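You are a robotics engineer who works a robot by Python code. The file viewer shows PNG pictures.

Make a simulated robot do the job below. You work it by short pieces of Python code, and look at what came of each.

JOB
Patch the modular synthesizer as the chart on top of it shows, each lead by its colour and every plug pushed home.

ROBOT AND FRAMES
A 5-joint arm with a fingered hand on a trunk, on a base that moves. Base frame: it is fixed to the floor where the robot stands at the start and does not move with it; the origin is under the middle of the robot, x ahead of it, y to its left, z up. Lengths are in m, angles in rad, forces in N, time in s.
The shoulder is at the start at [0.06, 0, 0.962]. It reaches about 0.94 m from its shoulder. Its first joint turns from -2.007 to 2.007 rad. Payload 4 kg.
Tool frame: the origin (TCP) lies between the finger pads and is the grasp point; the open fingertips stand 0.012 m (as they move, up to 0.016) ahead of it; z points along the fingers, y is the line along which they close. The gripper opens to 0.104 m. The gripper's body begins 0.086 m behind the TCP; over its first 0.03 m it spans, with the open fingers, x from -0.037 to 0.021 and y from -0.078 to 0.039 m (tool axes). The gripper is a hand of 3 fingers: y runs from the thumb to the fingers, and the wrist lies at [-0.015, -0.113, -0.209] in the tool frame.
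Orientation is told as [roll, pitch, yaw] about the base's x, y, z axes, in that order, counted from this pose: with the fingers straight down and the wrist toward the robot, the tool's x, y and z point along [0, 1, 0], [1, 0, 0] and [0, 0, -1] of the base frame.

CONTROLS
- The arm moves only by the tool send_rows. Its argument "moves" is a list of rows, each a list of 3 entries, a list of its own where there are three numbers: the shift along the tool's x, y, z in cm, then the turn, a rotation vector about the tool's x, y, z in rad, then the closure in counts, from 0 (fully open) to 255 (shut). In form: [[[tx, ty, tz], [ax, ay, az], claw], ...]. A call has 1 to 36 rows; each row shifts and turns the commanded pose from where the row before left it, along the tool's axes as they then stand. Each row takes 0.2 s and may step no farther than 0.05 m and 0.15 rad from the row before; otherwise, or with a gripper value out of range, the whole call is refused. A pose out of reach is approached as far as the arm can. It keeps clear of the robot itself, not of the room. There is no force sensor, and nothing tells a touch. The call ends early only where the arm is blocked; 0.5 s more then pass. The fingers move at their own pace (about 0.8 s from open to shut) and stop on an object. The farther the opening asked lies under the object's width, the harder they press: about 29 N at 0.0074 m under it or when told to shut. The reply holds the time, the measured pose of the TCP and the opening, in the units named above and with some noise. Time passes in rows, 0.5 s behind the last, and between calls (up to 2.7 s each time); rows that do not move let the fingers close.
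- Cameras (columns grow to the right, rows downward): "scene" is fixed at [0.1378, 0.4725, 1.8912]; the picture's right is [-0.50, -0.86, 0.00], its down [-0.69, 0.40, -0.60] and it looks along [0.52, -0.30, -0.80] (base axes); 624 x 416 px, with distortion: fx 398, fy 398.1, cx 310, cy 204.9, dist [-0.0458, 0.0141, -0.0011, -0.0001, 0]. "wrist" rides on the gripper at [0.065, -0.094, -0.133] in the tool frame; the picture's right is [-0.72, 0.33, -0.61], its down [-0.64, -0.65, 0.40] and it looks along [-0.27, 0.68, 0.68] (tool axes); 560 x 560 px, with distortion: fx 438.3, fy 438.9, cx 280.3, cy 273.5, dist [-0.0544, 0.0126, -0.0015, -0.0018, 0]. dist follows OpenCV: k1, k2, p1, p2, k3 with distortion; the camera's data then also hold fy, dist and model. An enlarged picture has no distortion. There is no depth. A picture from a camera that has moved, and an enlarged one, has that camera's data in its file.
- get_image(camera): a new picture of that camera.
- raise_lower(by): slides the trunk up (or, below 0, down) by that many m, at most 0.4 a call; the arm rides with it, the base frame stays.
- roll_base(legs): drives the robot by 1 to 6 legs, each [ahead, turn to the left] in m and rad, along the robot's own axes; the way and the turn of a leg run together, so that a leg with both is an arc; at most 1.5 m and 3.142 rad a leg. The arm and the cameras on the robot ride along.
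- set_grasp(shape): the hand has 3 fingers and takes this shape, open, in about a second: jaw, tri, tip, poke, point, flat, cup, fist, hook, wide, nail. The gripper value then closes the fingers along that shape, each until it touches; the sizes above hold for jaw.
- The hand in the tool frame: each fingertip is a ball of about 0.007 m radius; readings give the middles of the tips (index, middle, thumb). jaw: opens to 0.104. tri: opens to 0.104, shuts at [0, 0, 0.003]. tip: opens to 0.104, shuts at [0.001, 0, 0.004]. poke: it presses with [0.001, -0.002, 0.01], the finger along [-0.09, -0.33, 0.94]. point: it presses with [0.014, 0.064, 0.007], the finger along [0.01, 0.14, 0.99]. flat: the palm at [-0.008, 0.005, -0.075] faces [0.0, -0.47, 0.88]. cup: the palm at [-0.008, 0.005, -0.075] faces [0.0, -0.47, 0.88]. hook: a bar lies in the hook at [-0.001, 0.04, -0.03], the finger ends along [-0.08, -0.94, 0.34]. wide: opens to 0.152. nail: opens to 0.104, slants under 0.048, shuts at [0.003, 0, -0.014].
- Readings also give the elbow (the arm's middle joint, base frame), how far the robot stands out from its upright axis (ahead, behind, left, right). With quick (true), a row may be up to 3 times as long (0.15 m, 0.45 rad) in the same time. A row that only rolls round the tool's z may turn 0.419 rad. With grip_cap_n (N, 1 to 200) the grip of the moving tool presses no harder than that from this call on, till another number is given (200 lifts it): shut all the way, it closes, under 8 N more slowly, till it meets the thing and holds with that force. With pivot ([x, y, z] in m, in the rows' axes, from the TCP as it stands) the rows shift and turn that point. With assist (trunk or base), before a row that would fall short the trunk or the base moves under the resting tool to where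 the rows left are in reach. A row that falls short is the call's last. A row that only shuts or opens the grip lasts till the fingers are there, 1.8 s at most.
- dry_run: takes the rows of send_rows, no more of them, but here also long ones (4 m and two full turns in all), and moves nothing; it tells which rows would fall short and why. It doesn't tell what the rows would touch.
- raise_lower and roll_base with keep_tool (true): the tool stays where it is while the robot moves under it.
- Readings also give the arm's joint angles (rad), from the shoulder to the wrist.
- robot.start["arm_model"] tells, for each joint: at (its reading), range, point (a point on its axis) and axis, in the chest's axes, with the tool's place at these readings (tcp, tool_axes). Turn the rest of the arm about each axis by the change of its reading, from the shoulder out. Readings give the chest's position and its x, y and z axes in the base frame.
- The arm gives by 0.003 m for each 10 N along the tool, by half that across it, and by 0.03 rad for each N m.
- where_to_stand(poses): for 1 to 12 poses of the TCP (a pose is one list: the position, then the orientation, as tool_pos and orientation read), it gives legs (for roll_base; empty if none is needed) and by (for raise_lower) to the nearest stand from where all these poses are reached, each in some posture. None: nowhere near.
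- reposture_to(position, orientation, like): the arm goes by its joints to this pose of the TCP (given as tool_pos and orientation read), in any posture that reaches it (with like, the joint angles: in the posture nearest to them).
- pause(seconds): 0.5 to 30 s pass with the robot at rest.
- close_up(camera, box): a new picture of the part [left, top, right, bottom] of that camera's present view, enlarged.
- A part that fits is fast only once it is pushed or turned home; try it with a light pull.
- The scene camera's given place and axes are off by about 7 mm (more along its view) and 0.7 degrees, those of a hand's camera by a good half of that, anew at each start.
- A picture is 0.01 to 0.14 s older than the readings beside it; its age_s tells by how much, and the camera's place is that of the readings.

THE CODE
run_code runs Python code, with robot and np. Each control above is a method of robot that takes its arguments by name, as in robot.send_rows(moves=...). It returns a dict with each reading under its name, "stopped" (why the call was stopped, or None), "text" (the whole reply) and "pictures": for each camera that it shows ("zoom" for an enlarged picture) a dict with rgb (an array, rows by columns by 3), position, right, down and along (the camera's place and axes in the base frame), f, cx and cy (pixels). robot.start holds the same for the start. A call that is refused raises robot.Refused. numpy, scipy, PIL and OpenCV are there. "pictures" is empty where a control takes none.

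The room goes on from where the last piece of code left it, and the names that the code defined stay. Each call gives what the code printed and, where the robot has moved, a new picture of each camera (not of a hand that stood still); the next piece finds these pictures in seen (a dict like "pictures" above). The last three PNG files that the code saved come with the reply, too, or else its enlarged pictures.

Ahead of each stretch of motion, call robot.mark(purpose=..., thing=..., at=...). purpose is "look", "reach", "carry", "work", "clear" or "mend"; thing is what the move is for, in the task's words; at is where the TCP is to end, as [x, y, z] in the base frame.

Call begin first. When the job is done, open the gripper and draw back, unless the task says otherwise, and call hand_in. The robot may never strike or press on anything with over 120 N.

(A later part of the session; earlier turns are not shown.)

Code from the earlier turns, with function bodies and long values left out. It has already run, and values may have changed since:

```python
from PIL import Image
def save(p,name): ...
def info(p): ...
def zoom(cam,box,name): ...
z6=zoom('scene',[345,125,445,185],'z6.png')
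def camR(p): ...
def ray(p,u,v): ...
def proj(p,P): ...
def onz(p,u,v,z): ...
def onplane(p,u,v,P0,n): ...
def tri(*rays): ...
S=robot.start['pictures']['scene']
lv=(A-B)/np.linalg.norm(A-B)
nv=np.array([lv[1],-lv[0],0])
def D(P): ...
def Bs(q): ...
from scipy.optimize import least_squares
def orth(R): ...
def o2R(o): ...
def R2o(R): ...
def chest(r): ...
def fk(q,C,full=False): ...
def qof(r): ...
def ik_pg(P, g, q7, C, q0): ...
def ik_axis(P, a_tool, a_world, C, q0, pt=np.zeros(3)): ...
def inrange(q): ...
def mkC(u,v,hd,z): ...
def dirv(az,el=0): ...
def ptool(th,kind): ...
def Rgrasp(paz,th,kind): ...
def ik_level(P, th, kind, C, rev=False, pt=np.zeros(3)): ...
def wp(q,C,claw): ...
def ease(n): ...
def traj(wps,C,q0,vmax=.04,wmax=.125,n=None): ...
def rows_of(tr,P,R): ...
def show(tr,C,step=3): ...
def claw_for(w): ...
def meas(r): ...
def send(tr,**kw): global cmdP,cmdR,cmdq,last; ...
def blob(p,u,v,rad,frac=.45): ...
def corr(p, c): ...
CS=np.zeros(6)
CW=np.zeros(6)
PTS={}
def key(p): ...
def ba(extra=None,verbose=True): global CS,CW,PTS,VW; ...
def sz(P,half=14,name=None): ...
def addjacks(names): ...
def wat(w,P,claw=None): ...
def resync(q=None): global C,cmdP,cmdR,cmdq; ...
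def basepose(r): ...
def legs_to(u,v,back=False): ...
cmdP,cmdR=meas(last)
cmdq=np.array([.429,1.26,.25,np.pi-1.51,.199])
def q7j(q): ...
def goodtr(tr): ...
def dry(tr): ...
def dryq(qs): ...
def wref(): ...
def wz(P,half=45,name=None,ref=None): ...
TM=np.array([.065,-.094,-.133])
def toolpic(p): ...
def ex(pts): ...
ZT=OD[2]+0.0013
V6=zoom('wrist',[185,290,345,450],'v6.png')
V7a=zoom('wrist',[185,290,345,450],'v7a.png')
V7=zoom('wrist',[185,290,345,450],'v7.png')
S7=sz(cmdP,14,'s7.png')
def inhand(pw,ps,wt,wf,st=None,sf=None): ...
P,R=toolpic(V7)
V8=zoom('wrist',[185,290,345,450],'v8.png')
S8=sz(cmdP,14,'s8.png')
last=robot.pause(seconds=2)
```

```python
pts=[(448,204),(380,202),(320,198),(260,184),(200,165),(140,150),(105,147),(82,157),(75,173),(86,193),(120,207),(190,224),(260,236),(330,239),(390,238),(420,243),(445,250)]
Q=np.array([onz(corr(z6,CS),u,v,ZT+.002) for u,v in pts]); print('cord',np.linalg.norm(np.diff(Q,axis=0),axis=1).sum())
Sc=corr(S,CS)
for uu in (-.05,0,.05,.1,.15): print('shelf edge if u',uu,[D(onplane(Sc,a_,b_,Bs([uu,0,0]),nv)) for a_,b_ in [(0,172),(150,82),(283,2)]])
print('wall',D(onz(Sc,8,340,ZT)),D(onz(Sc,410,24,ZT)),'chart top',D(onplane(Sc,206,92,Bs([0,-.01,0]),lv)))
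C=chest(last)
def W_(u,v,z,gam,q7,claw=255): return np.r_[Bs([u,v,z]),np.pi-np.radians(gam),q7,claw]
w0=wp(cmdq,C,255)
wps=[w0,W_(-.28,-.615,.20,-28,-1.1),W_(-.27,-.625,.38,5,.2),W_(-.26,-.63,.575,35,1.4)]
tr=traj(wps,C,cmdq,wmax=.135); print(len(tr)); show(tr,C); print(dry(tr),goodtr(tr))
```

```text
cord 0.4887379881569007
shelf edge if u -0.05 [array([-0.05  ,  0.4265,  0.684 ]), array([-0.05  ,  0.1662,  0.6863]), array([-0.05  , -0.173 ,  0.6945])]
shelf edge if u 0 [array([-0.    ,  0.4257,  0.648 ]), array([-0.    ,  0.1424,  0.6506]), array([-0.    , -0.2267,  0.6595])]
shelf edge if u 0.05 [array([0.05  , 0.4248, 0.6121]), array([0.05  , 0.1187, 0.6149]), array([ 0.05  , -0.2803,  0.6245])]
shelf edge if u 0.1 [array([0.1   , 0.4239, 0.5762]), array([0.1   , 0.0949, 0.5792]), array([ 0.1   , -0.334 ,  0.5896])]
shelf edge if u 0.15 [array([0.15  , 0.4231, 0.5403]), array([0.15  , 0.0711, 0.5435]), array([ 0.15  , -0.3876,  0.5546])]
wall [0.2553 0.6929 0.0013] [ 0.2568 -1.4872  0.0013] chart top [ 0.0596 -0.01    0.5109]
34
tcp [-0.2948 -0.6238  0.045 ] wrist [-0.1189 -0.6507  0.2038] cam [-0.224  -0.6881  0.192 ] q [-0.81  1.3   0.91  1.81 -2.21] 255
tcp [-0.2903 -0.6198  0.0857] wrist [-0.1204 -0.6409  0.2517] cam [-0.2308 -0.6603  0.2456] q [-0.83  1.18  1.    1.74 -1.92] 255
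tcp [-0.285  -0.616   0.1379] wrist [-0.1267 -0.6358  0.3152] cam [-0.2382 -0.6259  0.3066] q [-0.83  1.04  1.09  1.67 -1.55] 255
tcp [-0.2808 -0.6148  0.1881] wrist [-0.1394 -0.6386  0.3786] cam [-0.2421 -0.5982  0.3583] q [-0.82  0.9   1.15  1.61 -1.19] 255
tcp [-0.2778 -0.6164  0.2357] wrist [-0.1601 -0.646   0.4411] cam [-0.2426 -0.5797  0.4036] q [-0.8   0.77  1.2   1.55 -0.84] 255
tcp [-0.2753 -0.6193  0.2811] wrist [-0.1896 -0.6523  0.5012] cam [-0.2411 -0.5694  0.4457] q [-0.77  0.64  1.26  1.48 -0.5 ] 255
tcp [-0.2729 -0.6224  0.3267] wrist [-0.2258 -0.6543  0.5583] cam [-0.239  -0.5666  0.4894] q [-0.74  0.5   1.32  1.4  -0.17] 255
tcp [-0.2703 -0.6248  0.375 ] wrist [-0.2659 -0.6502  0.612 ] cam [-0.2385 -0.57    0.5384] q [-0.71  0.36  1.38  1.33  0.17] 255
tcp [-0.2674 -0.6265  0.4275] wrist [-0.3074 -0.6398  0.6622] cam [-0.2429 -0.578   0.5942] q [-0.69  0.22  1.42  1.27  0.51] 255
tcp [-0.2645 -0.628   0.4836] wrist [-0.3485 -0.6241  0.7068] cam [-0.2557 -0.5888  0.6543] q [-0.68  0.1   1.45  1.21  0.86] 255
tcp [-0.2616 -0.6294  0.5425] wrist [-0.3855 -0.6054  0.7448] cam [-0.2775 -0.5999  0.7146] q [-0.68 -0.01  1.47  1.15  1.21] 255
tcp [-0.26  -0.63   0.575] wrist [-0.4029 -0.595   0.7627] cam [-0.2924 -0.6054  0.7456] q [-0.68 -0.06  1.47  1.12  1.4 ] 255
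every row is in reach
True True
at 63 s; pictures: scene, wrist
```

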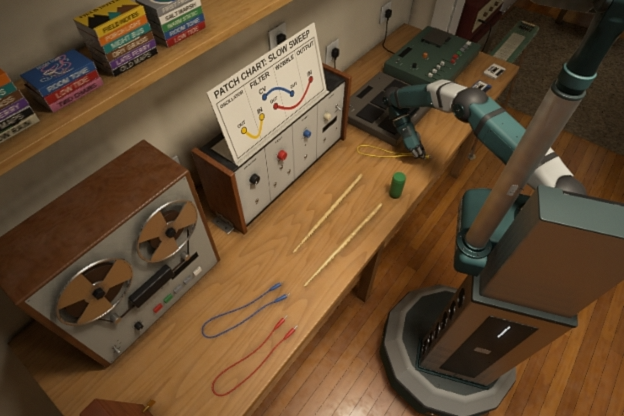

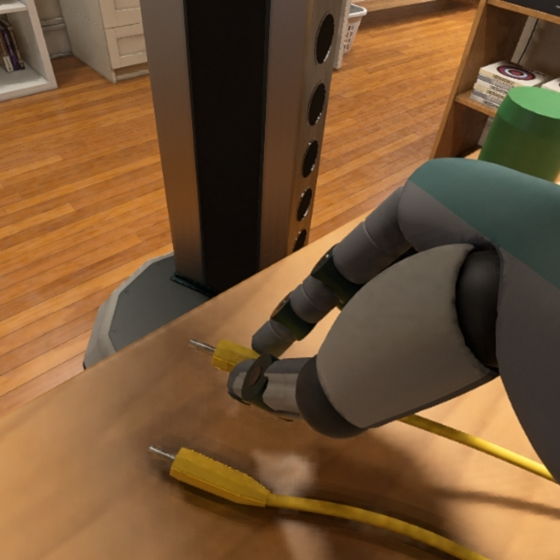

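```python
robot.mark(purpose='carry',thing='yellow lead, first plug to OSCILLATOR OUT',at=[float(x) for x in PTS['osc']-nv*.02])
r=send(tr); print(r['fingertips'])
zoom('scene',[340,20,520,200],'sa.png'); V10=zoom('wrist',[185,290,345,450],'v10.png')
```

```text
stopped None t 70.4 tcp [-0.2611 -0.6302  0.5735] err mm [-1.1 -0.2 -1.5] rot [-0.004  0.     0.   ] open 0.0
[[0.0028, 0.0022, 0.0044], [-0.0097, -0.0022, -0.0512], [-0.0018, -0.0051, 0.0023]]
at 71 s; pictures: scene, wrist, sa.png, v10.png
```

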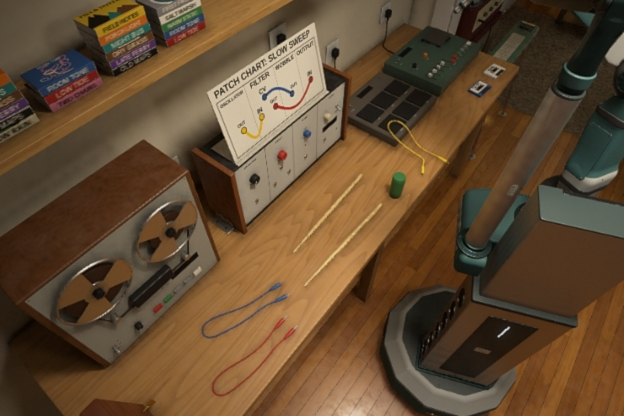

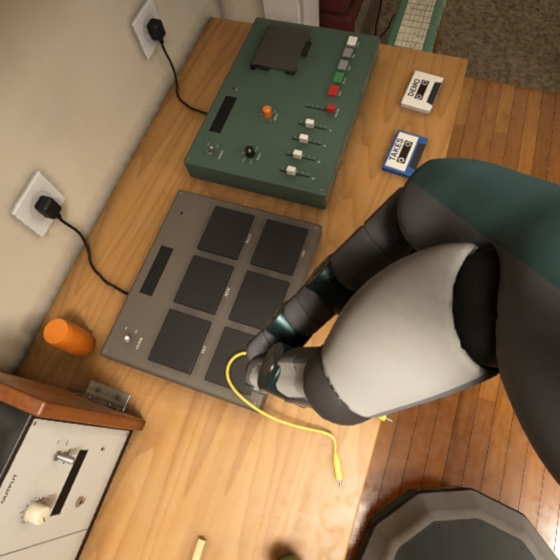

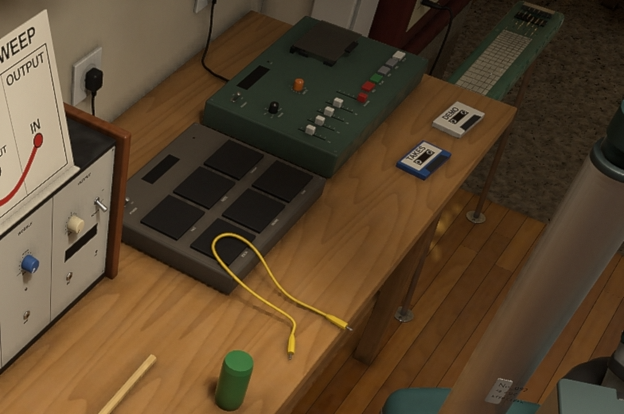

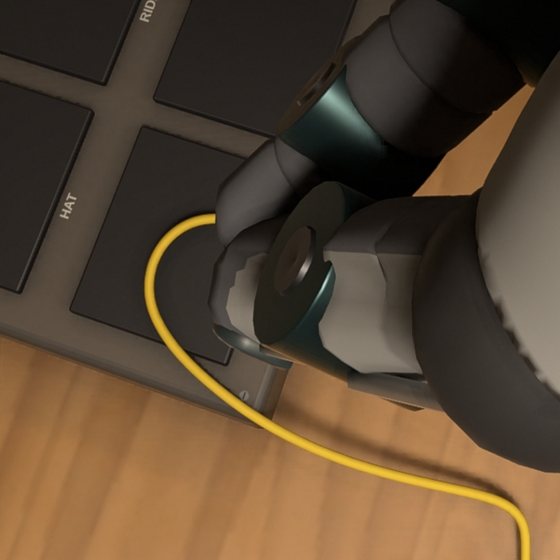

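```python
SA=zoom('scene',[380,112,460,182],'sa.png'); SB=zoom('scene',[408,145,456,180],'sb.png'); V11=zoom('wrist',[220,330,420,530],'v11.png'); V11full=seen['wrist']
print(info(SA),info(SB))
```

```text
{'position': array([0.1378, 0.4725, 1.8912]), 'right': array([-0.5043, -0.8636,  0.    ]), 'down': array([-0.6915,  0.4038, -0.599 ]), 'along': array([ 0.5173, -0.3021, -0.8007]), 'f': 2333.9, 'cx': -336.9, 'cy': 548.3, 'age_s': 0.088} {'position': array([0.1378, 0.4725, 1.8912]), 'right': array([-0.5043, -0.8636,  0.    ]), 'down': array([-0.6915,  0.4038, -0.599 ]), 'along': array([ 0.5173, -0.3021, -0.8007]), 'f': 4667.7, 'cx': -1126.2, 'cy': 706.6, 'age_s': 0.088}
at 73 s; pictures: sa.png, sb.png, v11.png
```

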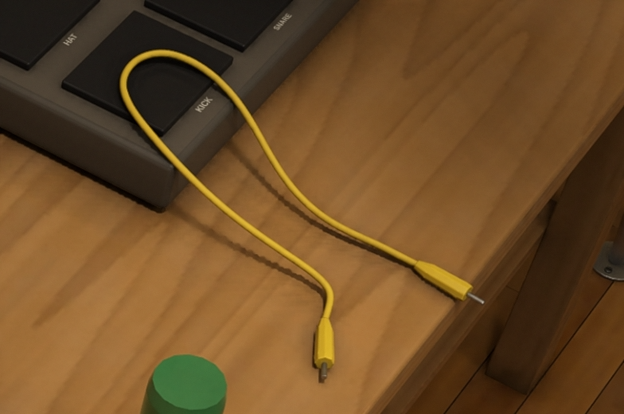

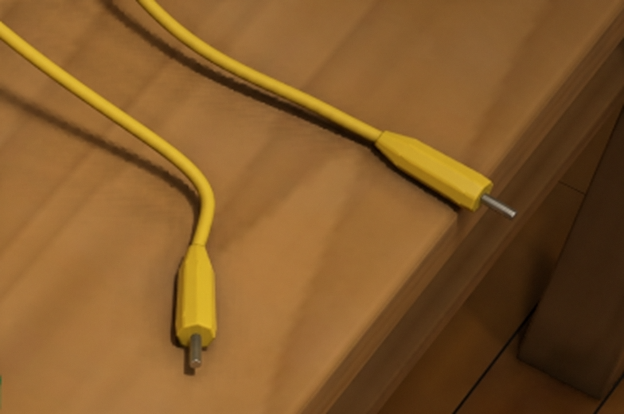

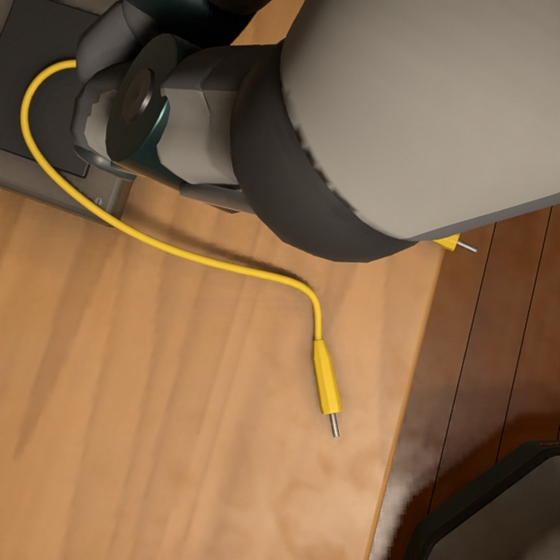

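```python
cs=corr(SB,CS); cw=corr(V11,CW)
print('L tip',*[D(x) if i==0 else x for i,x in enumerate(tri(ray(cs,195,363),ray(cw,337,436)))])
print('L front',*[D(x) if i==0 else x for i,x in enumerate(tri(ray(cs,196,336),ray(cw,332,413)))])
print('L back',*[D(x) if i==0 else x for i,x in enumerate(tri(ray(cs,198,246),ray(cw,318,340)))])
print('R tip',*[D(x) if i==0 else x for i,x in enumerate(tri(ray(cs,514,214),ray(cw,477,250)))])
for n,uv in dict(Lt=(195,363),Lf=(196,336),Lb=(198,246),Rt=(514,214),Rf=(483,197),Rb=(379,139)).items(): print(n,D(onz(cs,*uv,ZT+.0055)))
for uv in [(300,413),(400,285),(455,218),(560,88)]: print('edge',D(onz(cs,*uv,ZT)))
for uv in [(372,560),(440,262)]: print('edge w',D(onz(cw,*uv,ZT)))
print('pad corner top',D(onplane(corr(SA,CS),175,172,onz(corr(SA,CS),163,211,ZT),nv)),D(onz(corr(SA,CS),163,211,ZT)))
Rf=onz(cs,483,197,ZT+.0055);Rb=onz(cs,379,139,ZT+.0055); d=D(Rf)-D(Rb); pazR=np.arctan2(d[1],d[0]); print(np.degrees(pazR))
for th in (20,25,30,37):
    q,paz,e=ik_level(Rf-dirv(pazR)*.019,np.radians(th),'B',C,rev=True,pt=np.array([.003,0,-.012])); print(th,q.round(2),np.degrees(paz)-360,e)
```

```text
L tip [-0.3303 -0.5665  0.0071] [0.001, 0.001]
L front [-0.3247 -0.5766  0.0069] [0.0013, 0.0013]
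L back [-0.3064 -0.6097  0.0078] [0.0013, 0.0013]
R tip [-0.3774 -0.6864  0.0069] [0.0009, 0.0009]
Lt [-0.3311 -0.567   0.0068]
Lf [-0.3258 -0.5771  0.0068]
Lb [-0.3073 -0.6111  0.0068]
Rt [-0.3782 -0.687   0.0068]
Rf [-0.3671 -0.6875  0.0068]
Rb [-0.3291 -0.6894  0.0068]
edge [-0.365  -0.5745  0.0013]
edge [-0.3634 -0.6421  0.0013]
edge [-0.3632 -0.6792  0.0013]
edge [-0.3623 -0.7534  0.0013]
edge w [-0.3643 -0.5152  0.0013]
edge w [-0.359  -0.6733  0.0013]
pad corner top [-0.1751 -0.6375  0.0332] [-0.1751 -0.6332  0.0013]
177.0519609959029
20 [-0.62  1.19  1.21  1.47 -2.6 ] -146.17271870733632 1.2411467815458538e-08
25 [-0.63  1.23  1.14  1.53 -2.48] -150.86004576158342 4.913254061423149e-11
30 [-0.63  1.28  1.06  1.6  -2.38] -155.01596913079766 1.93947604190674e-11
37 [-0.63  1.37  0.93  1.72 -2.24] -159.97125899308344 2.9822108608480786e-13
at 73 s; pictures: none, as the robot has not moved
```

```python
robot.mark(purpose='mend',thing='yellow lead, which slipped from the fingers',at=[float(x) for x in Bs([-.317,-.594,.02])])
last=robot.set_grasp(shape='nail'); print(last['opening'],last['fingertips'])
w0=wp(cmdq,C,0)
tr=traj([w0,W_(-.30,-.60,.19,0,1.9,claw_for(.022))],C,cmdq); print(len(tr))
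if dry(tr) and goodtr(tr):
    r=send(tr); print(r['fingertips'])
    N1=zoom('wrist',[200,230,420,450],'n1.png'); N2=sz(cmdP+[0,0,.02],20,'n2.png')
```

```text
0.0961 [[0.0002, 0.0519, 0.004], [-0.0079, -0.0038, -0.0485], [0.0013, -0.0527, 0.0042]]
13
every row is in reach
stopped None t 77.1 tcp [-0.3014 -0.5995  0.1883] err mm [-1.4  0.5 -1.7] rot [-0.001 -0.001  0.002] open 0.0249
[[0.0016, 0.0182, -0.014], [-0.0085, -0.0041, -0.0467], [0.0018, -0.0207, -0.0147]]
at 77 s; pictures: scene, wrist, n1.png, n2.png
```

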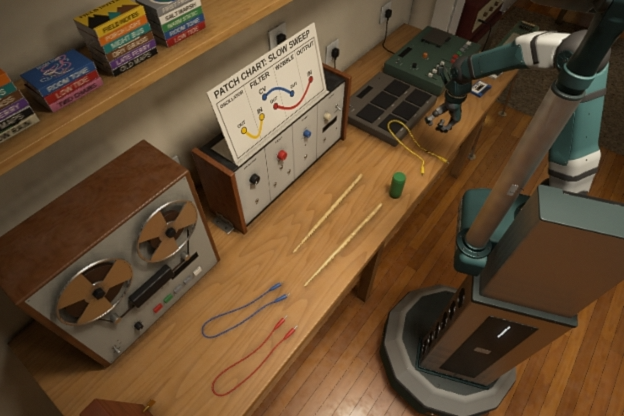

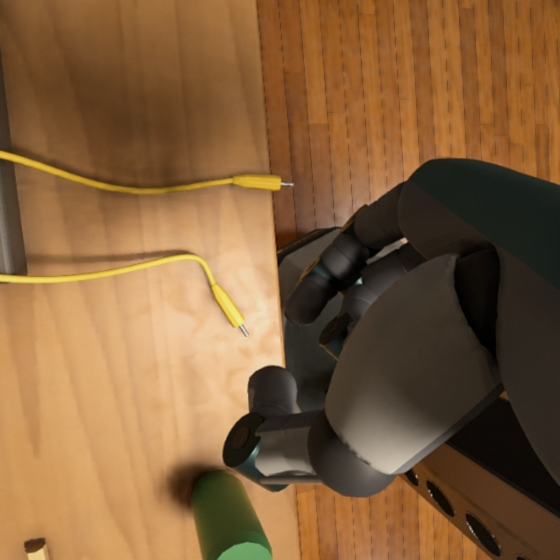

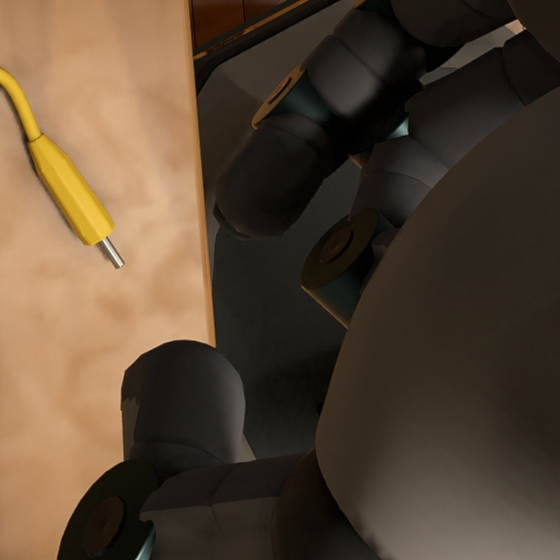

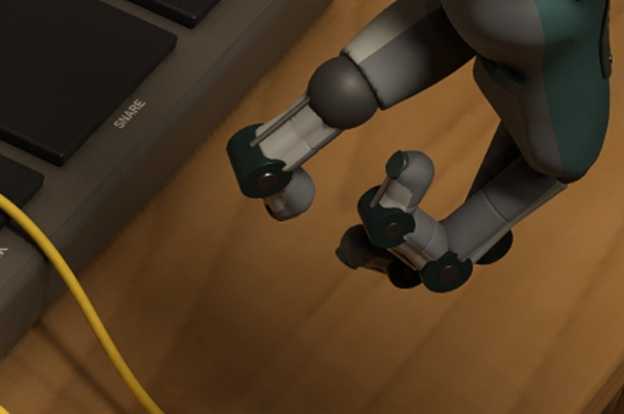

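```python
def bright(p,name,g=.5):
    a_=np.asarray(p['rgb'],float)/255; Image.fromarray((255*a_**g).astype('uint8')).save(name)
N3=robot.close_up(camera='wrist',box=[270,255,360,345])['pictures']['zoom']; bright(N3,'n3.png')
P,R=toolpic(N3); tips=[P+R@np.array(t) for t in last['fingertips']]
N4=sz((tips[0]+tips[2])/2,9); bright(N4,'n4.png',.65)
print(proj(corr(N3,CW),tips),proj(corr(N4,CS),tips),N4['f'],np.linalg.norm(tips[0]-N4['position']))
print('scene axes in tool',R.T@N4['right'],R.T@N4['down'],R.T@(tips[0]-N4['position'])/np.linalg.norm(tips[0]-N4['position']))
V12=zoom('wrist',[150,150,350,350],'v12.png'); V12full=last['pictures'].get('wrist') or wref()
```

```text
[[214.2712 328.6026]
 [651.5658 535.9072]
 [ 11.1514 834.7223]] [[365.0492 244.4166]
 [434.8489 136.3664]
 [256.2093 169.1657]] 5989.0 1.4185569897396628
scene axes in tool [-0.102   0.7946 -0.5987] [-0.7968  0.2951  0.5273] [0.6781 0.678  0.2839]
at 77 s; pictures: n3.png, n4.png, v12.png
```

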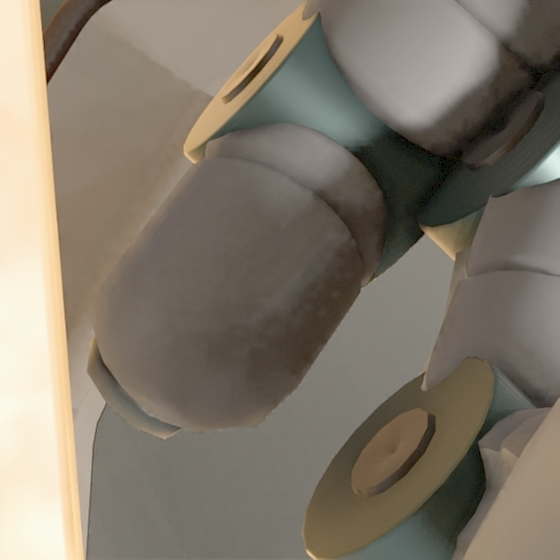

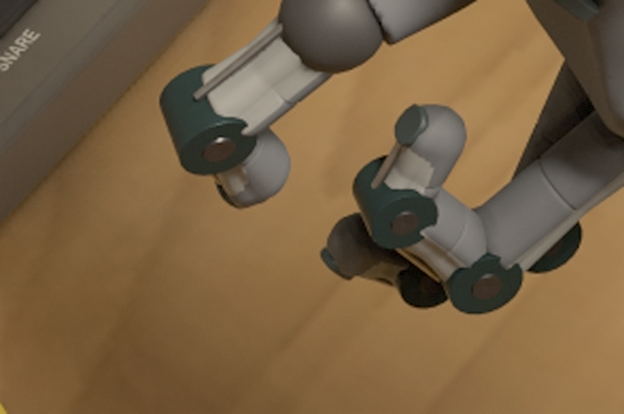

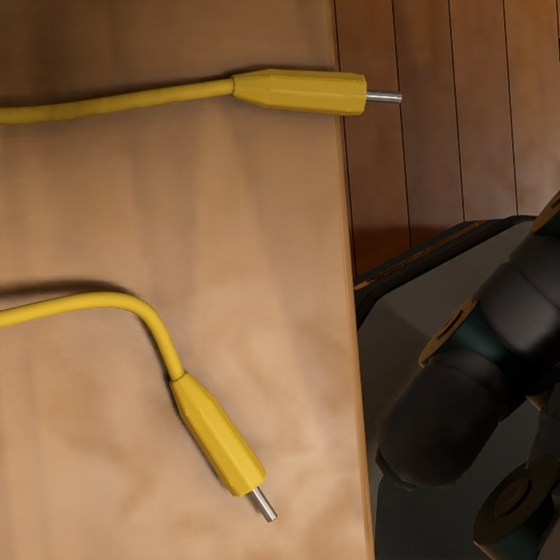

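```python
cw=corr(V12,CW)
Lt,Lf,Lb=[onz(cw,*uv,ZT+.0055) for uv in [(273,519),(250,486),(176,378)]]; print(D(Lt),D(Lf),D(Lb))
d=D(Lt)-D(Lb); pazL=np.arctan2(d[1],d[0]); print(np.degrees(pazL))
NT=np.array([.0017,0,-.0143]); TH=np.radians(32)
GL=Lf-dirv(pazL)*.019
u0,v0,h0=basepose(last)
for s in (0,.08,.11,.14):
    Cx=mkC(u0+s*np.cos(h0),v0+s*np.sin(h0),h0,1.129); q,paz,e=ik_level(GL+[0,0,.003],TH,'A',Cx,rev=True,pt=NT); P,R,pts,_=fk(q,Cx,True)
    print(s,q.round(2),np.degrees(paz),'cam',D(P+R@TM),'wrist',D(pts[3]))
    for n in ('fin','osc'):
        qi,ei=ik_axis(PTS[n]-nv*.02,ptool(TH,'A'),nv,Cx,np.array([-1.5,.8,1.5,.3,-1.5]),pt=NT); print('   ',n,qi.round(2),round(ei,4))
```

```text
[-0.3322 -0.5658  0.0068] [-0.3261 -0.5764  0.0068] [-0.3072 -0.6098  0.0068]
119.47978877188329
0 [-0.76  1.16  1.29  1.53  2.34] 101.05393560653413 cam [-0.2021 -0.6893  0.0769] wrist [-0.1883 -0.6586  0.184 ]
    fin [-1.58  1.23  0.78  0.66 -1.49] 0.0
    osc [-1.68  1.52  0.21  0.9  -1.37] 0.0023
0.08 [-0.91  1.05  1.54  1.38  2.34] 109.30955967584408 cam [-0.1895 -0.6718  0.0769] wrist [-0.1802 -0.6395  0.184 ]
    fin [-1.68  1.22  0.79  0.63 -1.37] 0.0
    osc [-1.78  1.52  0.21  0.84 -1.26] 0.0059
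0.11 [-0.97  1.02  1.62  1.33  2.34] 112.9902078302054 cam [-0.1847 -0.6635  0.0769] wrist [-0.1775 -0.6306  0.184 ]
    fin [-1.72  1.23  0.77  0.62 -1.33] 0.0
    osc [-1.81  1.52  0.21  0.81 -1.21] 0.0081
0.14 [-1.04  0.99  1.69  1.29  2.34] 117.01863620558055 cam [-0.18   -0.6541  0.0769] wrist [-0.1752 -0.6207  0.184 ]
    fin [-1.76  1.25  0.75  0.62 -1.29] 0.0
    osc [-1.85  1.53  0.21  0.77 -1.17] 0.0107
at 77 s; pictures: none, as the robot has not moved
```

```python
last=robot.roll_base(legs=[[.145,0]],keep_tool=True); print(last['text'].split('\n')[-1],basepose(last),D(last['tool_pos']))
resync()
qp,paz,e=ik_level(GL+[0,0,.04],TH,'A',C,rev=True,pt=NT); print(qp,np.degrees(paz),e)
w0=wp(cmdq,C,claw_for(.022)); w2_=wp(qp,C,claw_for(.022))
tr=traj([w0,w2_],C,cmdq,vmax=.03,wmax=.11); show(tr,C,2)
if dry(tr) and goodtr(tr):
    r=send(tr); print(r['fingertips'])
    V13=zoom('wrist',[170,290,410,530],'v13.png'); S13=sz(GL+[0,0,.02],20,'s13.png')
```

```text
chest axes: [[0.6894, -0.7244, 0.0003], [0.7244, 0.6894, -0.0001], [-0.0001, 0.0003, 1.0]] (np.float64(-0.6896868676658781), np.float64(-0.4963666475234517), np.float64(-1.1760400389023329)) [-0.3005 -0.5961  0.1898]
[-1.04    0.8967  1.7344  1.3374  2.337 ] 117.3430393726723 1.0208111629600789e-13
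tcp [-0.3023 -0.5947  0.1712] wrist [-0.3143 -0.6123  0.4088] cam [-0.2446 -0.6476  0.3282] q [-1.01  0.18  2.26  0.8   2.21] 201
tcp [-0.3075 -0.5919  0.133 ] wrist [-0.2721 -0.616   0.3676] cam [-0.2211 -0.6507  0.2738] q [-1.02  0.37  2.14  0.94  2.24] 201
tcp [-0.313  -0.589   0.0929] wrist [-0.2294 -0.6187  0.3142] cam [-0.2004 -0.6527  0.2113] q [-1.03  0.58  1.99  1.09  2.28] 201
tcp [-0.3183 -0.5863  0.0546] wrist [-0.1919 -0.6199  0.2541] cam [-0.1853 -0.6534  0.1472] q [-1.04  0.79  1.83  1.25  2.32] 201
tcp [-0.3209 -0.5849  0.0356] wrist [-0.1751 -0.6199  0.221 ] cam [-0.1797 -0.6533  0.1139] q [-1.04  0.9   1.73  1.34  2.34] 201
every row is in reach
stopped None t 82.9 tcp [-0.3212 -0.5846  0.0348] err mm [-0.3  0.3 -0.8] rot [-0.002 -0.003  0.004] open 0.0222
[[0.002, 0.0189, -0.0144], [-0.0085, -0.0041, -0.0467], [0.0018, -0.0191, -0.0151]]
at 83 s; pictures: scene, wrist, v13.png, s13.png
```

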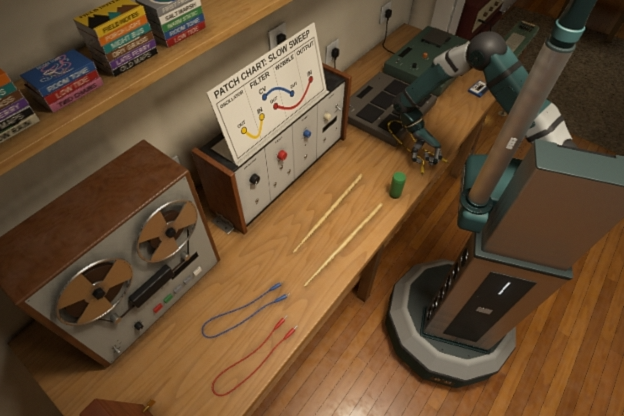

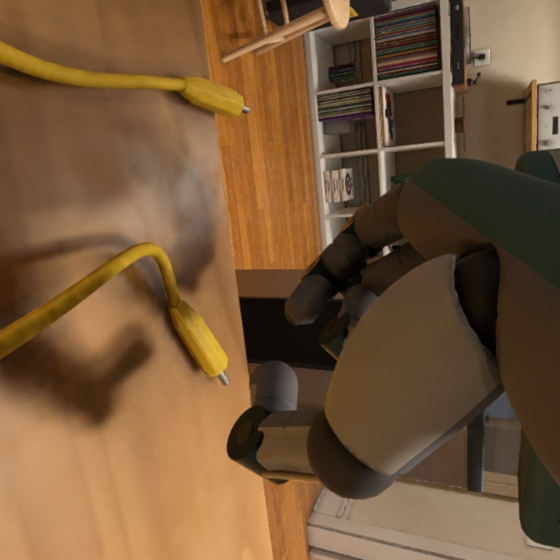

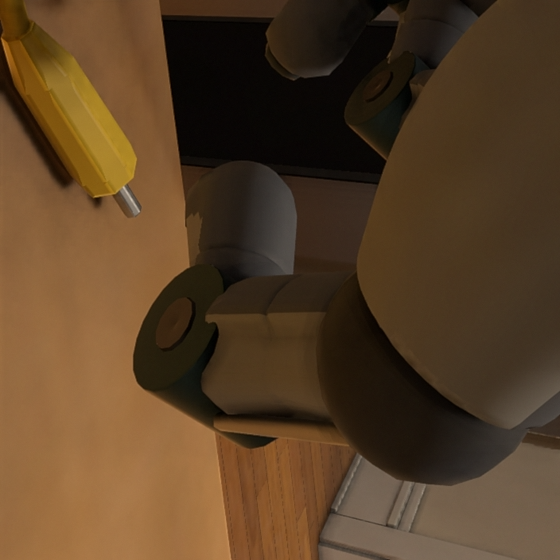

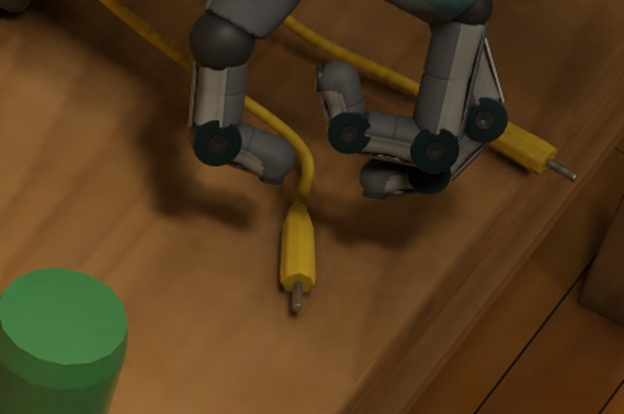

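```python
cw=corr(V13,CW); cs=corr(S13,CS)
print(proj(cw,[Lt,Lf,Lb]),proj(cs,[Lt,Lf,Lb]))
P,R=toolpic(V13); tips=[P+R@np.array(t) for t in last['fingertips']]; print(proj(cs,tips),proj(cw,tips))
for a_,b_ in [((134,212),(297,307)),((113,176),(297,284)),((20,30),(299,204))]:
    X,e=tri(ray(cw,*a_),ray(cs,*b_)); print(D(X),e)
print('mid',D(P+R@NT),'GL',D(GL))
```

```text
[[132.8022 208.7574]
 [109.102  171.5205]
 [ 21.1097  30.6846]] [[298.0453 310.3618]
 [297.8346 284.9238]
 [298.008  206.5112]]
[[379.5076 173.2237]
 [335.4278  80.2621]
 [269.9542 155.1194]] [[312.336   35.6031]
 [471.7399 116.7756]
 [242.1032 216.7028]]
[-0.3312 -0.5658  0.0078] [0.0002, 0.0002]
[-0.3259 -0.5757  0.0077] [0.0, 0.0]
[-0.3069 -0.6104  0.0072] [0.0003, 0.0003]
mid [-0.3165 -0.5933  0.0479] GL [-0.3167 -0.5929  0.0068]
at 83 s; pictures: none, as the robot has not moved
```

```python
def relmove(delta,claw,th=None,kind=None,rev=False,**kw):
    q,paz,e=ik_level(cmdP+cmdR@NT+delta,th,kind,C,rev=rev,pt=NT)
    return traj([wp(cmdq,C,claw),wp(q,C,claw)],C,cmdq,**kw)
tr=relmove(np.array([0,0,-.0385]),claw_for(.022),TH,'A',True,vmax=.011); print(len(tr))
r=send(tr); print(r['fingertips'],r['joint angles'],cmdq)
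V14=robot.close_up(camera='wrist',box=[200,260,380,440])['pictures']['zoom']; bright(V14,'v14.png',.7); S14=sz(GL+[0,0,.005],12); bright(S14,'s14.png',.7)
P,R=toolpic(V14); print('mid',D(P+R@NT))
```

```text
5
stopped None t 84.4 tcp [-0.3222 -0.585  -0.0025] err mm [-1.3 -0.1  0.4] rot [-0.001 -0.     0.002] open 0.0228
[[0.002, 0.0189, -0.0144], [-0.0085, -0.0041, -0.0467], [0.0018, -0.0191, -0.0151]] [-1.04, 0.99, 0.0, 1.695, 0.0, 1.286, 2.337] [-1.0401  0.9907  1.694   1.2838  2.337 ]
mid [-0.3177 -0.592   0.007 ]
at 84 s; pictures: scene, wrist, v14.png, s14.png
```

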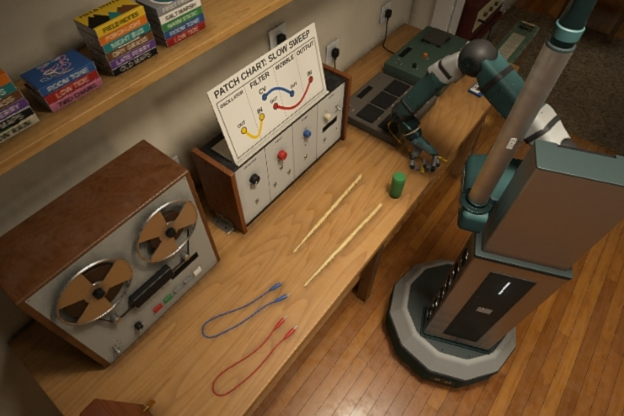

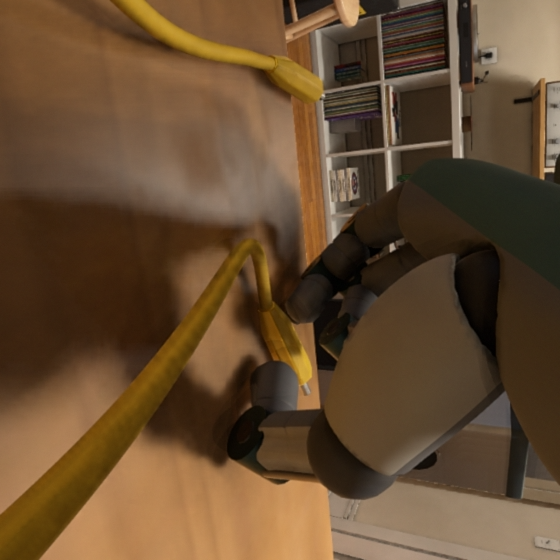

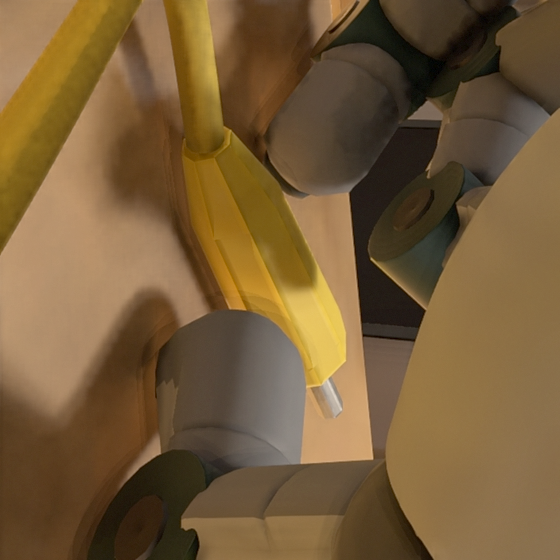

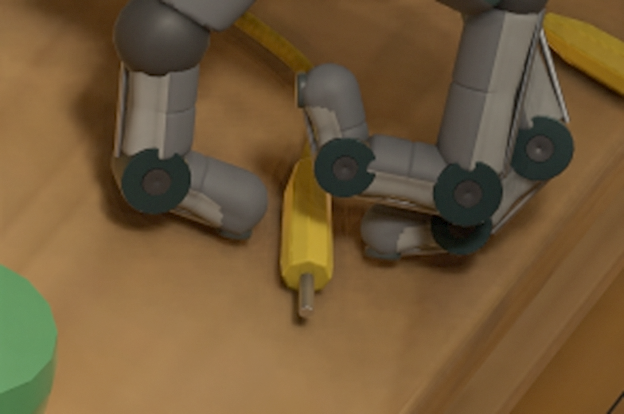

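```python
cw=corr(V14,CW); cs=corr(S14,CS)
print('plug pred',proj(cw,[Lt,Lf,Lb]),proj(cs,[Lt,Lf,Lb]))
P,R=toolpic(V14); tips=[P+R@np.array(t) for t in last['fingertips']]; print('tips pred',proj(cw,tips),proj(cs,tips))
for n,a_,b_ in [('pin',(333,411),(306,311)),('thumb',(232,383),(236,201)),('index',(322,137),(388,228))]:
    X,e=tri(ray(cw,*a_),ray(cs,*b_)); print(n,D(X),e)
print(D(fk(qof(last),chest(last))[0]),D(P),D(last['tool_pos']),D(cmdP))
```

```text
plug pred [[341.2895 401.5767]
 [317.1211 346.6958]
 [225.6119 134.9461]] [[306.8016 316.0802]
 [306.4923 278.7445]
 [306.7469 163.6574]]
tips pred [[325.0222 140.5892]
 [540.7946 250.466 ]
 [229.9536 385.7295]] [[386.811  236.0546]
 [323.4444 104.1408]
 [229.6996 209.5274]]
pin [-0.3308 -0.566   0.0068] [0.001, 0.001]
thumb [-0.3002 -0.5851  0.0087] [0.0009, 0.0009]
index [-0.3332 -0.6023  0.0075] [0.0006, 0.0006]
[-0.3215 -0.5849 -0.0023] [-0.3218 -0.584  -0.0042] [-0.3222 -0.585  -0.0025] [-0.3209 -0.5849 -0.0029]
at 84 s; pictures: none, as the robot has not moved
```

```python
tr=relmove(np.array([0,0,-.002]),claw_for(.022),TH,'A',True,n=1)
tr.append((tr[-1][0],tr[-1][1],255,tr[-1][3]))
r=send(tr,grip_cap_n=5); print(r['fingertips'],r['joint angles'],cmdq)
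V15=robot.close_up(camera='wrist',box=[200,260,380,440])['pictures']['zoom']; bright(V15,'v15.png',.7); S15=sz(GL+[0,0,.005],12); bright(S15,'s15.png',.7)
```

```text
stopped None t 85.3 tcp [-0.3219 -0.5849 -0.0027] err mm [-1.   0.   2.2] rot [ 0.001 -0.     0.001] open 0.0143
[[0.0024, 0.0129, -0.0139], [-0.0085, -0.0041, -0.0467], [0.0021, -0.0134, -0.0151]] [-1.04, 0.991, 0.0, 1.691, 0.0, 1.288, 2.34] [-1.0401  0.9957  1.6915  1.2813  2.337 ]
at 85 s; pictures: scene, wrist, v15.png, s15.png
```

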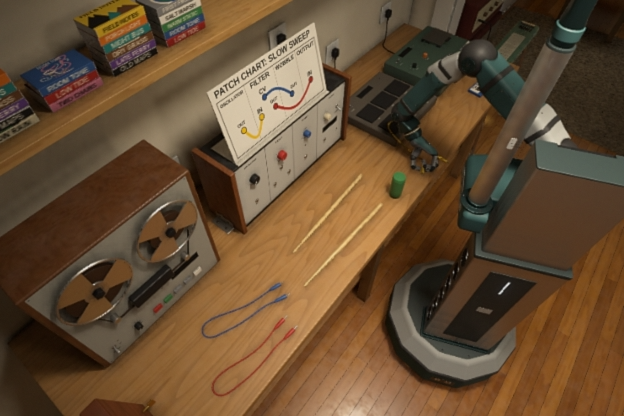

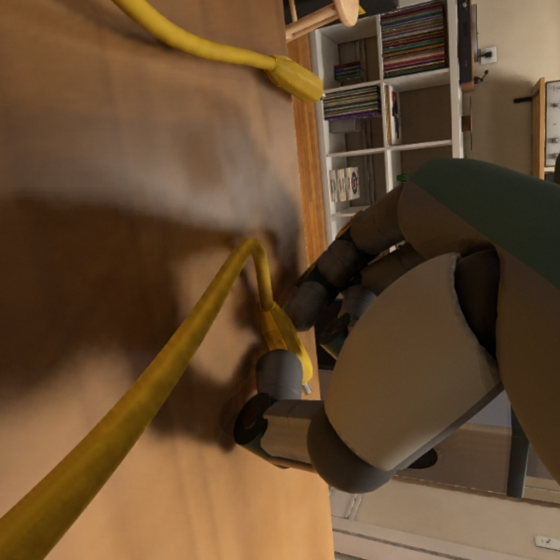

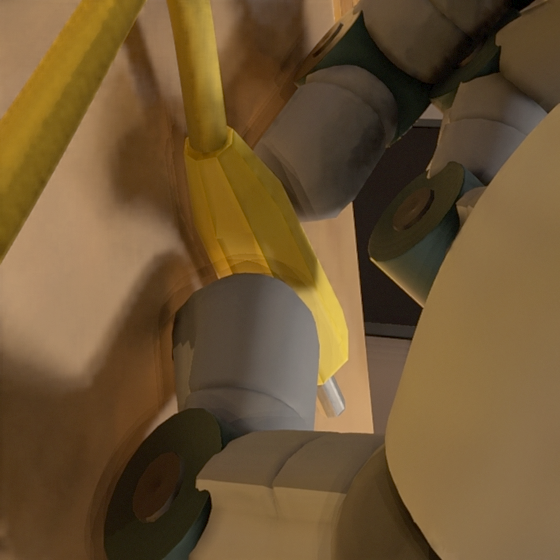

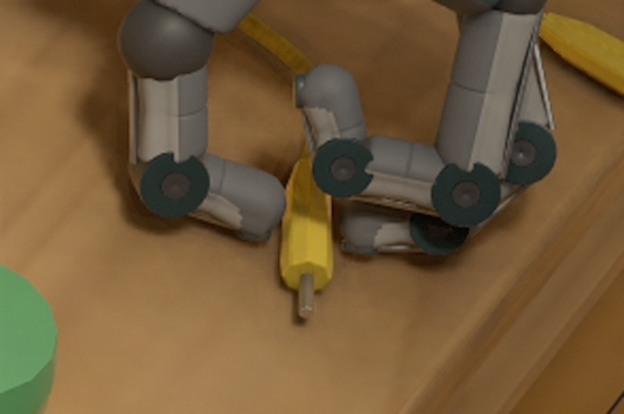

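```python
last=robot.pause(seconds=1.0); print(last['opening'],last['fingertips'],D(last['tool_pos']))
V15=robot.close_up(camera='wrist',box=[200,260,380,440])['pictures']['zoom']; bright(V15,'v15.png',.7); S15=sz(GL+[0,0,.005],12); bright(S15,'s15.png',.7)
```

```text
0.0106 [[0.0044, 0.0115, -0.0149], [-0.0088, -0.0039, -0.0521], [0.002, -0.0123, -0.0161]] [-0.3222 -0.5835 -0.0039]
at 86 s; pictures: scene, wrist, v15.png, s15.png
```

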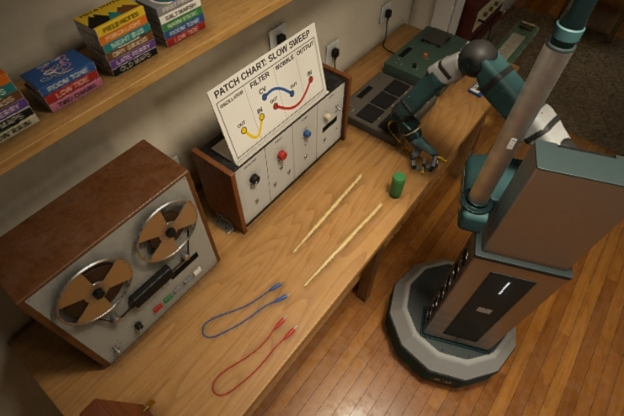

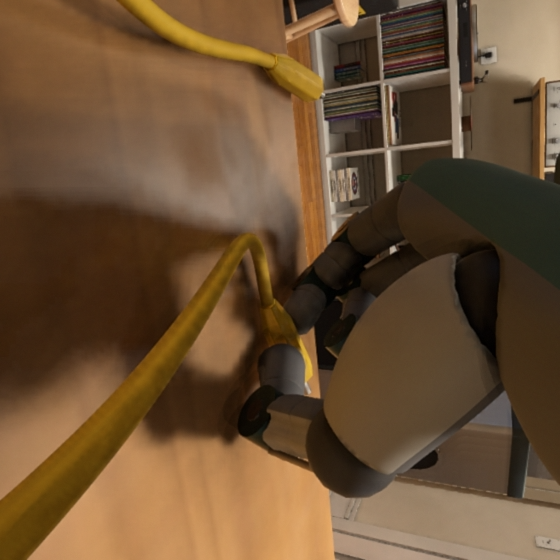

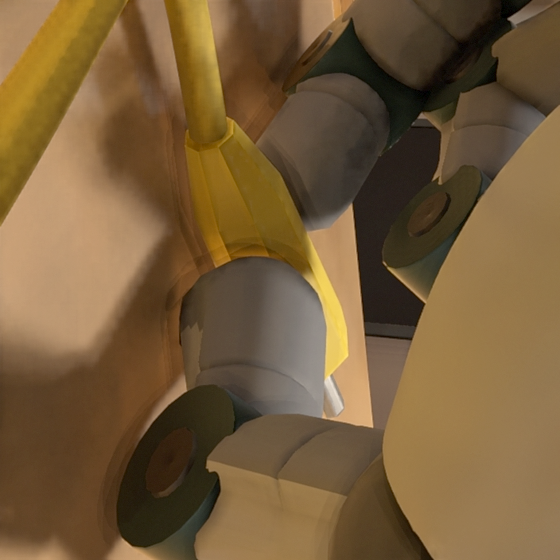

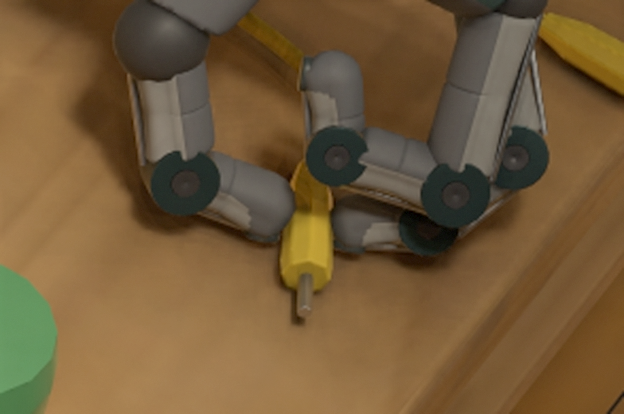

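```python
robot.mark(purpose='carry',thing='yellow lead, first plug to the synthesizer',at=[float(x) for x in PTS['fin']-nv*.02])
tr=relmove(np.array([0,0,.04]),255,TH,'A',True,vmax=.009)
r=send(tr); print(r['fingertips'])
V16=robot.close_up(camera='wrist',box=[200,260,380,440])['pictures']['zoom']; bright(V16,'v16.png',.7); S16=sz(GL+[0,0,.04],12); bright(S16,'s16.png',.7)
```

```text
stopped None t 87.9 tcp [-0.3215 -0.5849  0.0347] err mm [-0.6 -0.  -0.4] rot [-0.001 -0.     0.   ] open 0.0082
[[0.0029, 0.0101, -0.0138], [-0.0088, -0.0031, -0.0547], [0.003, -0.0114, -0.0145]]
at 88 s; pictures: scene, wrist, v16.png, s16.png
```

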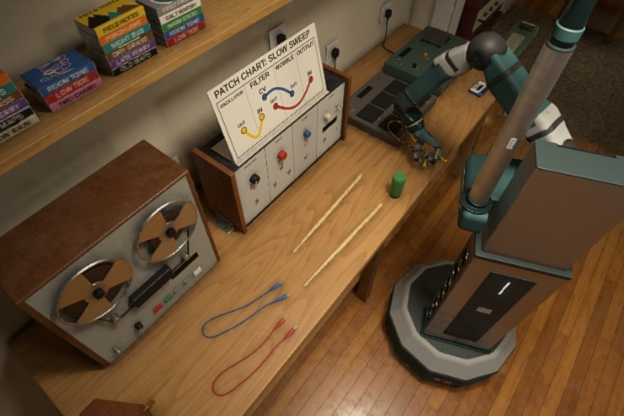

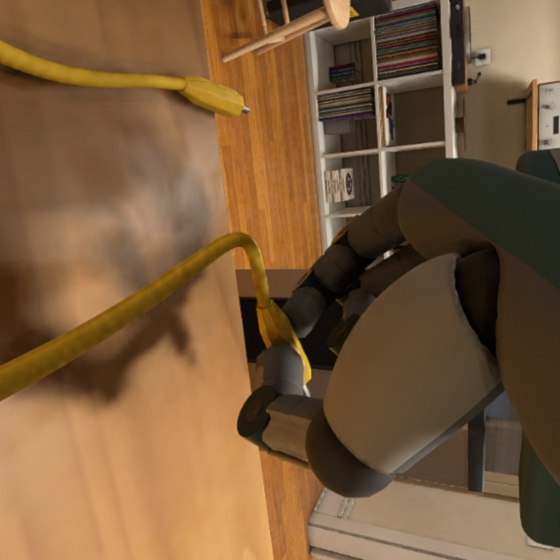

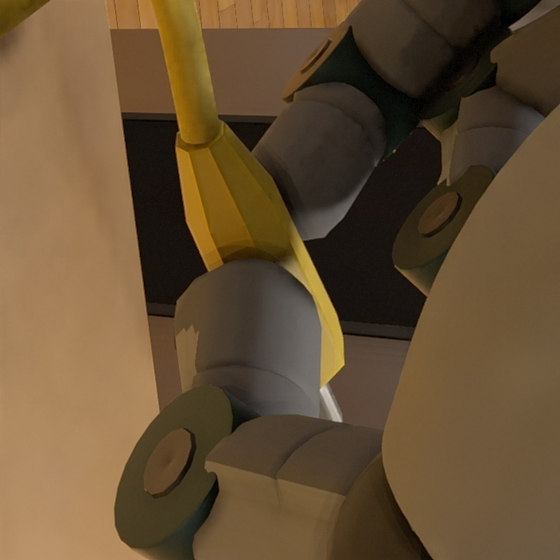

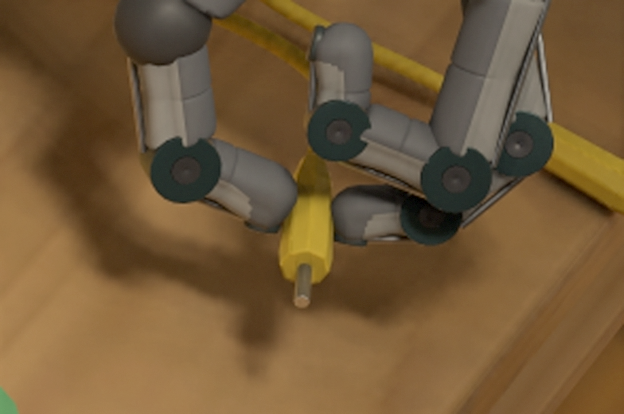

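```python
inhand_=lambda: None
w0=wp(cmdq,C,255)
wps=[w0,W_(-.305,-.60,.15,-40,2.05),W_(-.275,-.625,.32,-25,1.35)]
tr=traj(wps,C,cmdq,vmax=.03,wmax=.10); print(len(tr)); show(tr,C)
if dry(tr) and goodtr(tr):
    r=send(tr); print(r['fingertips'])
    V17=robot.close_up(camera='wrist',box=[200,260,380,440])['pictures']['zoom']; bright(V17,'v17.png',.7); S17=zoom('scene',[370,50,530,190],'s17.png')
```

```text
14
tcp [-0.318  -0.5878  0.0575] wrist [-0.1766 -0.6256  0.2458] cam [-0.1775 -0.6557  0.1376] q [-1.03  0.84  1.76  1.35  2.29] 255
tcp [-0.307  -0.5982  0.1369] wrist [-0.1826 -0.6457  0.3348] cam [-0.1691 -0.6619  0.2245] q [-0.99  0.64  1.8   1.42  2.09] 255
tcp [-0.2932 -0.6103  0.2228] wrist [-0.1898 -0.6669  0.4301] cam [-0.1587 -0.6627  0.3223] q [-0.94  0.46  1.76  1.51  1.8 ] 255
tcp [-0.2809 -0.6205  0.2914] wrist [-0.1945 -0.6816  0.5051] cam [-0.1517 -0.6564  0.4044] q [-0.91  0.36  1.68  1.59  1.5 ] 255
tcp [-0.275 -0.625  0.32 ] wrist [-0.1959 -0.6869  0.5363] cam [-0.1501 -0.6509  0.4403] q [-0.9   0.33  1.63  1.61  1.35] 255
every row is in reach
stopped None t 91.0 tcp [-0.2746 -0.626   0.32  ] err mm [ 0.4 -1.   0. ] rot [ 0.    -0.003  0.003] open 0.0072
[[0.0049, 0.0103, -0.0141], [-0.0088, -0.0031, -0.0547], [0.0038, -0.0132, -0.0156]]
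at 91 s; pictures: scene, wrist, v17.png, s17.png
```

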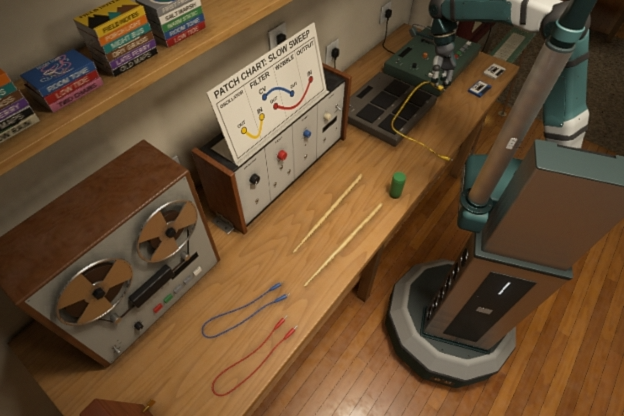

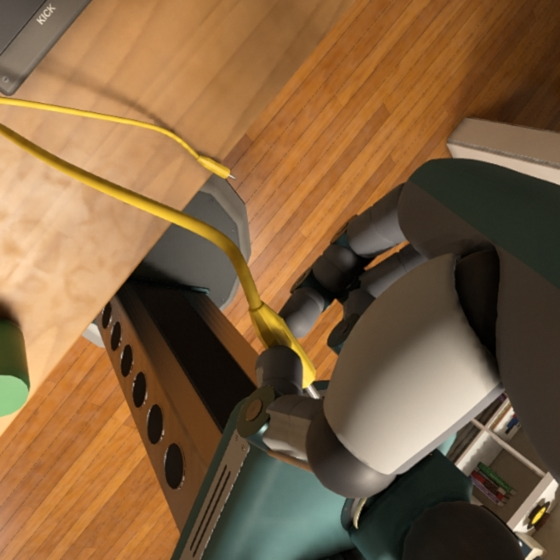

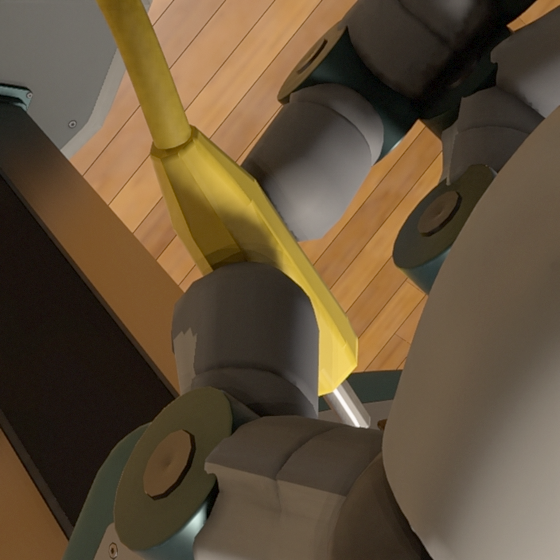

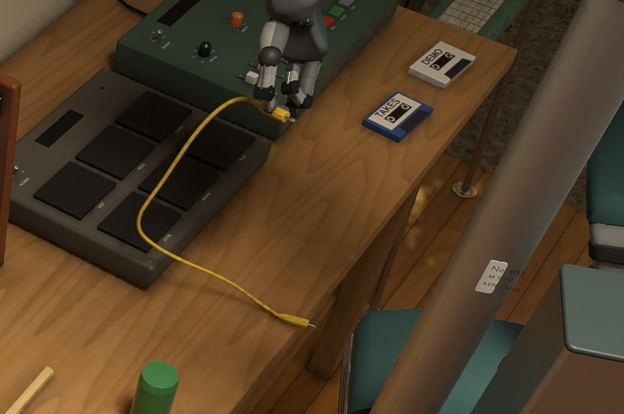

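```python
P,R=toolpic(V17); S17b=sz(P+R@NT,11); bright(S17b,'s17b.png',.7)
tips=[P+R@np.array(t) for t in last['fingertips']]; print('tips pred',proj(corr(V17,CW),tips),proj(corr(S17b,CS),tips))
def plug_single(pw,back,front,L=.039):
    # axis from one wrist view: ends on their rays, known length, passing the pinch as near as it can
    P,R=toolpic(pw); cw=corr(pw,CW); o,db=ray(cw,*back); _,df=ray(cw,*front)
    o=R.T@(o-P); db=R.T@db; df=R.T@df
    ft=np.array(last['fingertips']); m=(ft[0]+ft[2])/2; out=[]
    for sgn in (1,-1):
        def mk(s):
            B_=o+db*s; t=(B_-o)@df; h2=L*L-np.sum((B_-o-df*t)**2); F_=o+df*(t+sgn*np.sqrt(max(h2,0))); return B_,F_
        def f(x):
            B_,F_=mk(x[0]); a_=(F_-B_)/np.linalg.norm(F_-B_); d=m-F_; d=d-a_*(d@a_); yy=(ft[0]-ft[2])/np.linalg.norm(ft[0]-ft[2]); return [d@yy/.0003]
        s=least_squares(f,[.14]); B_,F_=mk(s.x[0]); a_=(F_-B_)/np.linalg.norm(F_-B_); d=m-F_
        print(sgn,'front',F_,'axis',a_,'theta',round(np.degrees(np.arcsin(a_[2])),1),'along',round(d@a_,4),'off',d-a_*(d@a_)); out.append((F_,a_))
    return out
plug_single(V17,(173,141),(328,366)); plug_single(V16,(200,133),(314,361))
```

```text
tips pred [[286.8785 175.7027]
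 [606.6965 220.2749]
 [237.5613 330.1406]] [[319.2923 223.0414]
 [400.0472   7.2291]
 [273.3484 181.7667]]
1 front [-0.0148 -0.002  -0.0061] axis [-0.9454 -0.0184  0.3255] theta 19.0 along -0.021 off [-0.0007  0.0002 -0.0019]
-1 front [ 0.019  -0.0418 -0.0592] axis [-0.221  -0.7201 -0.6577] theta -41.1 along -0.055 off [-0.0268  0.0007  0.0082]
1 front [-0.0135 -0.0018 -0.0048] axis [-0.8878 -0.0147  0.4599] theta 27.4 along -0.0204 off [-0.0003  0.0001 -0.0006]
-1 front [ 0.0086 -0.0283 -0.0404] axis [-0.282  -0.7823 -0.5554] theta -33.7 along -0.034 off [-0.0138  0.0002  0.0067]
at 91 s; pictures: s17b.png
```

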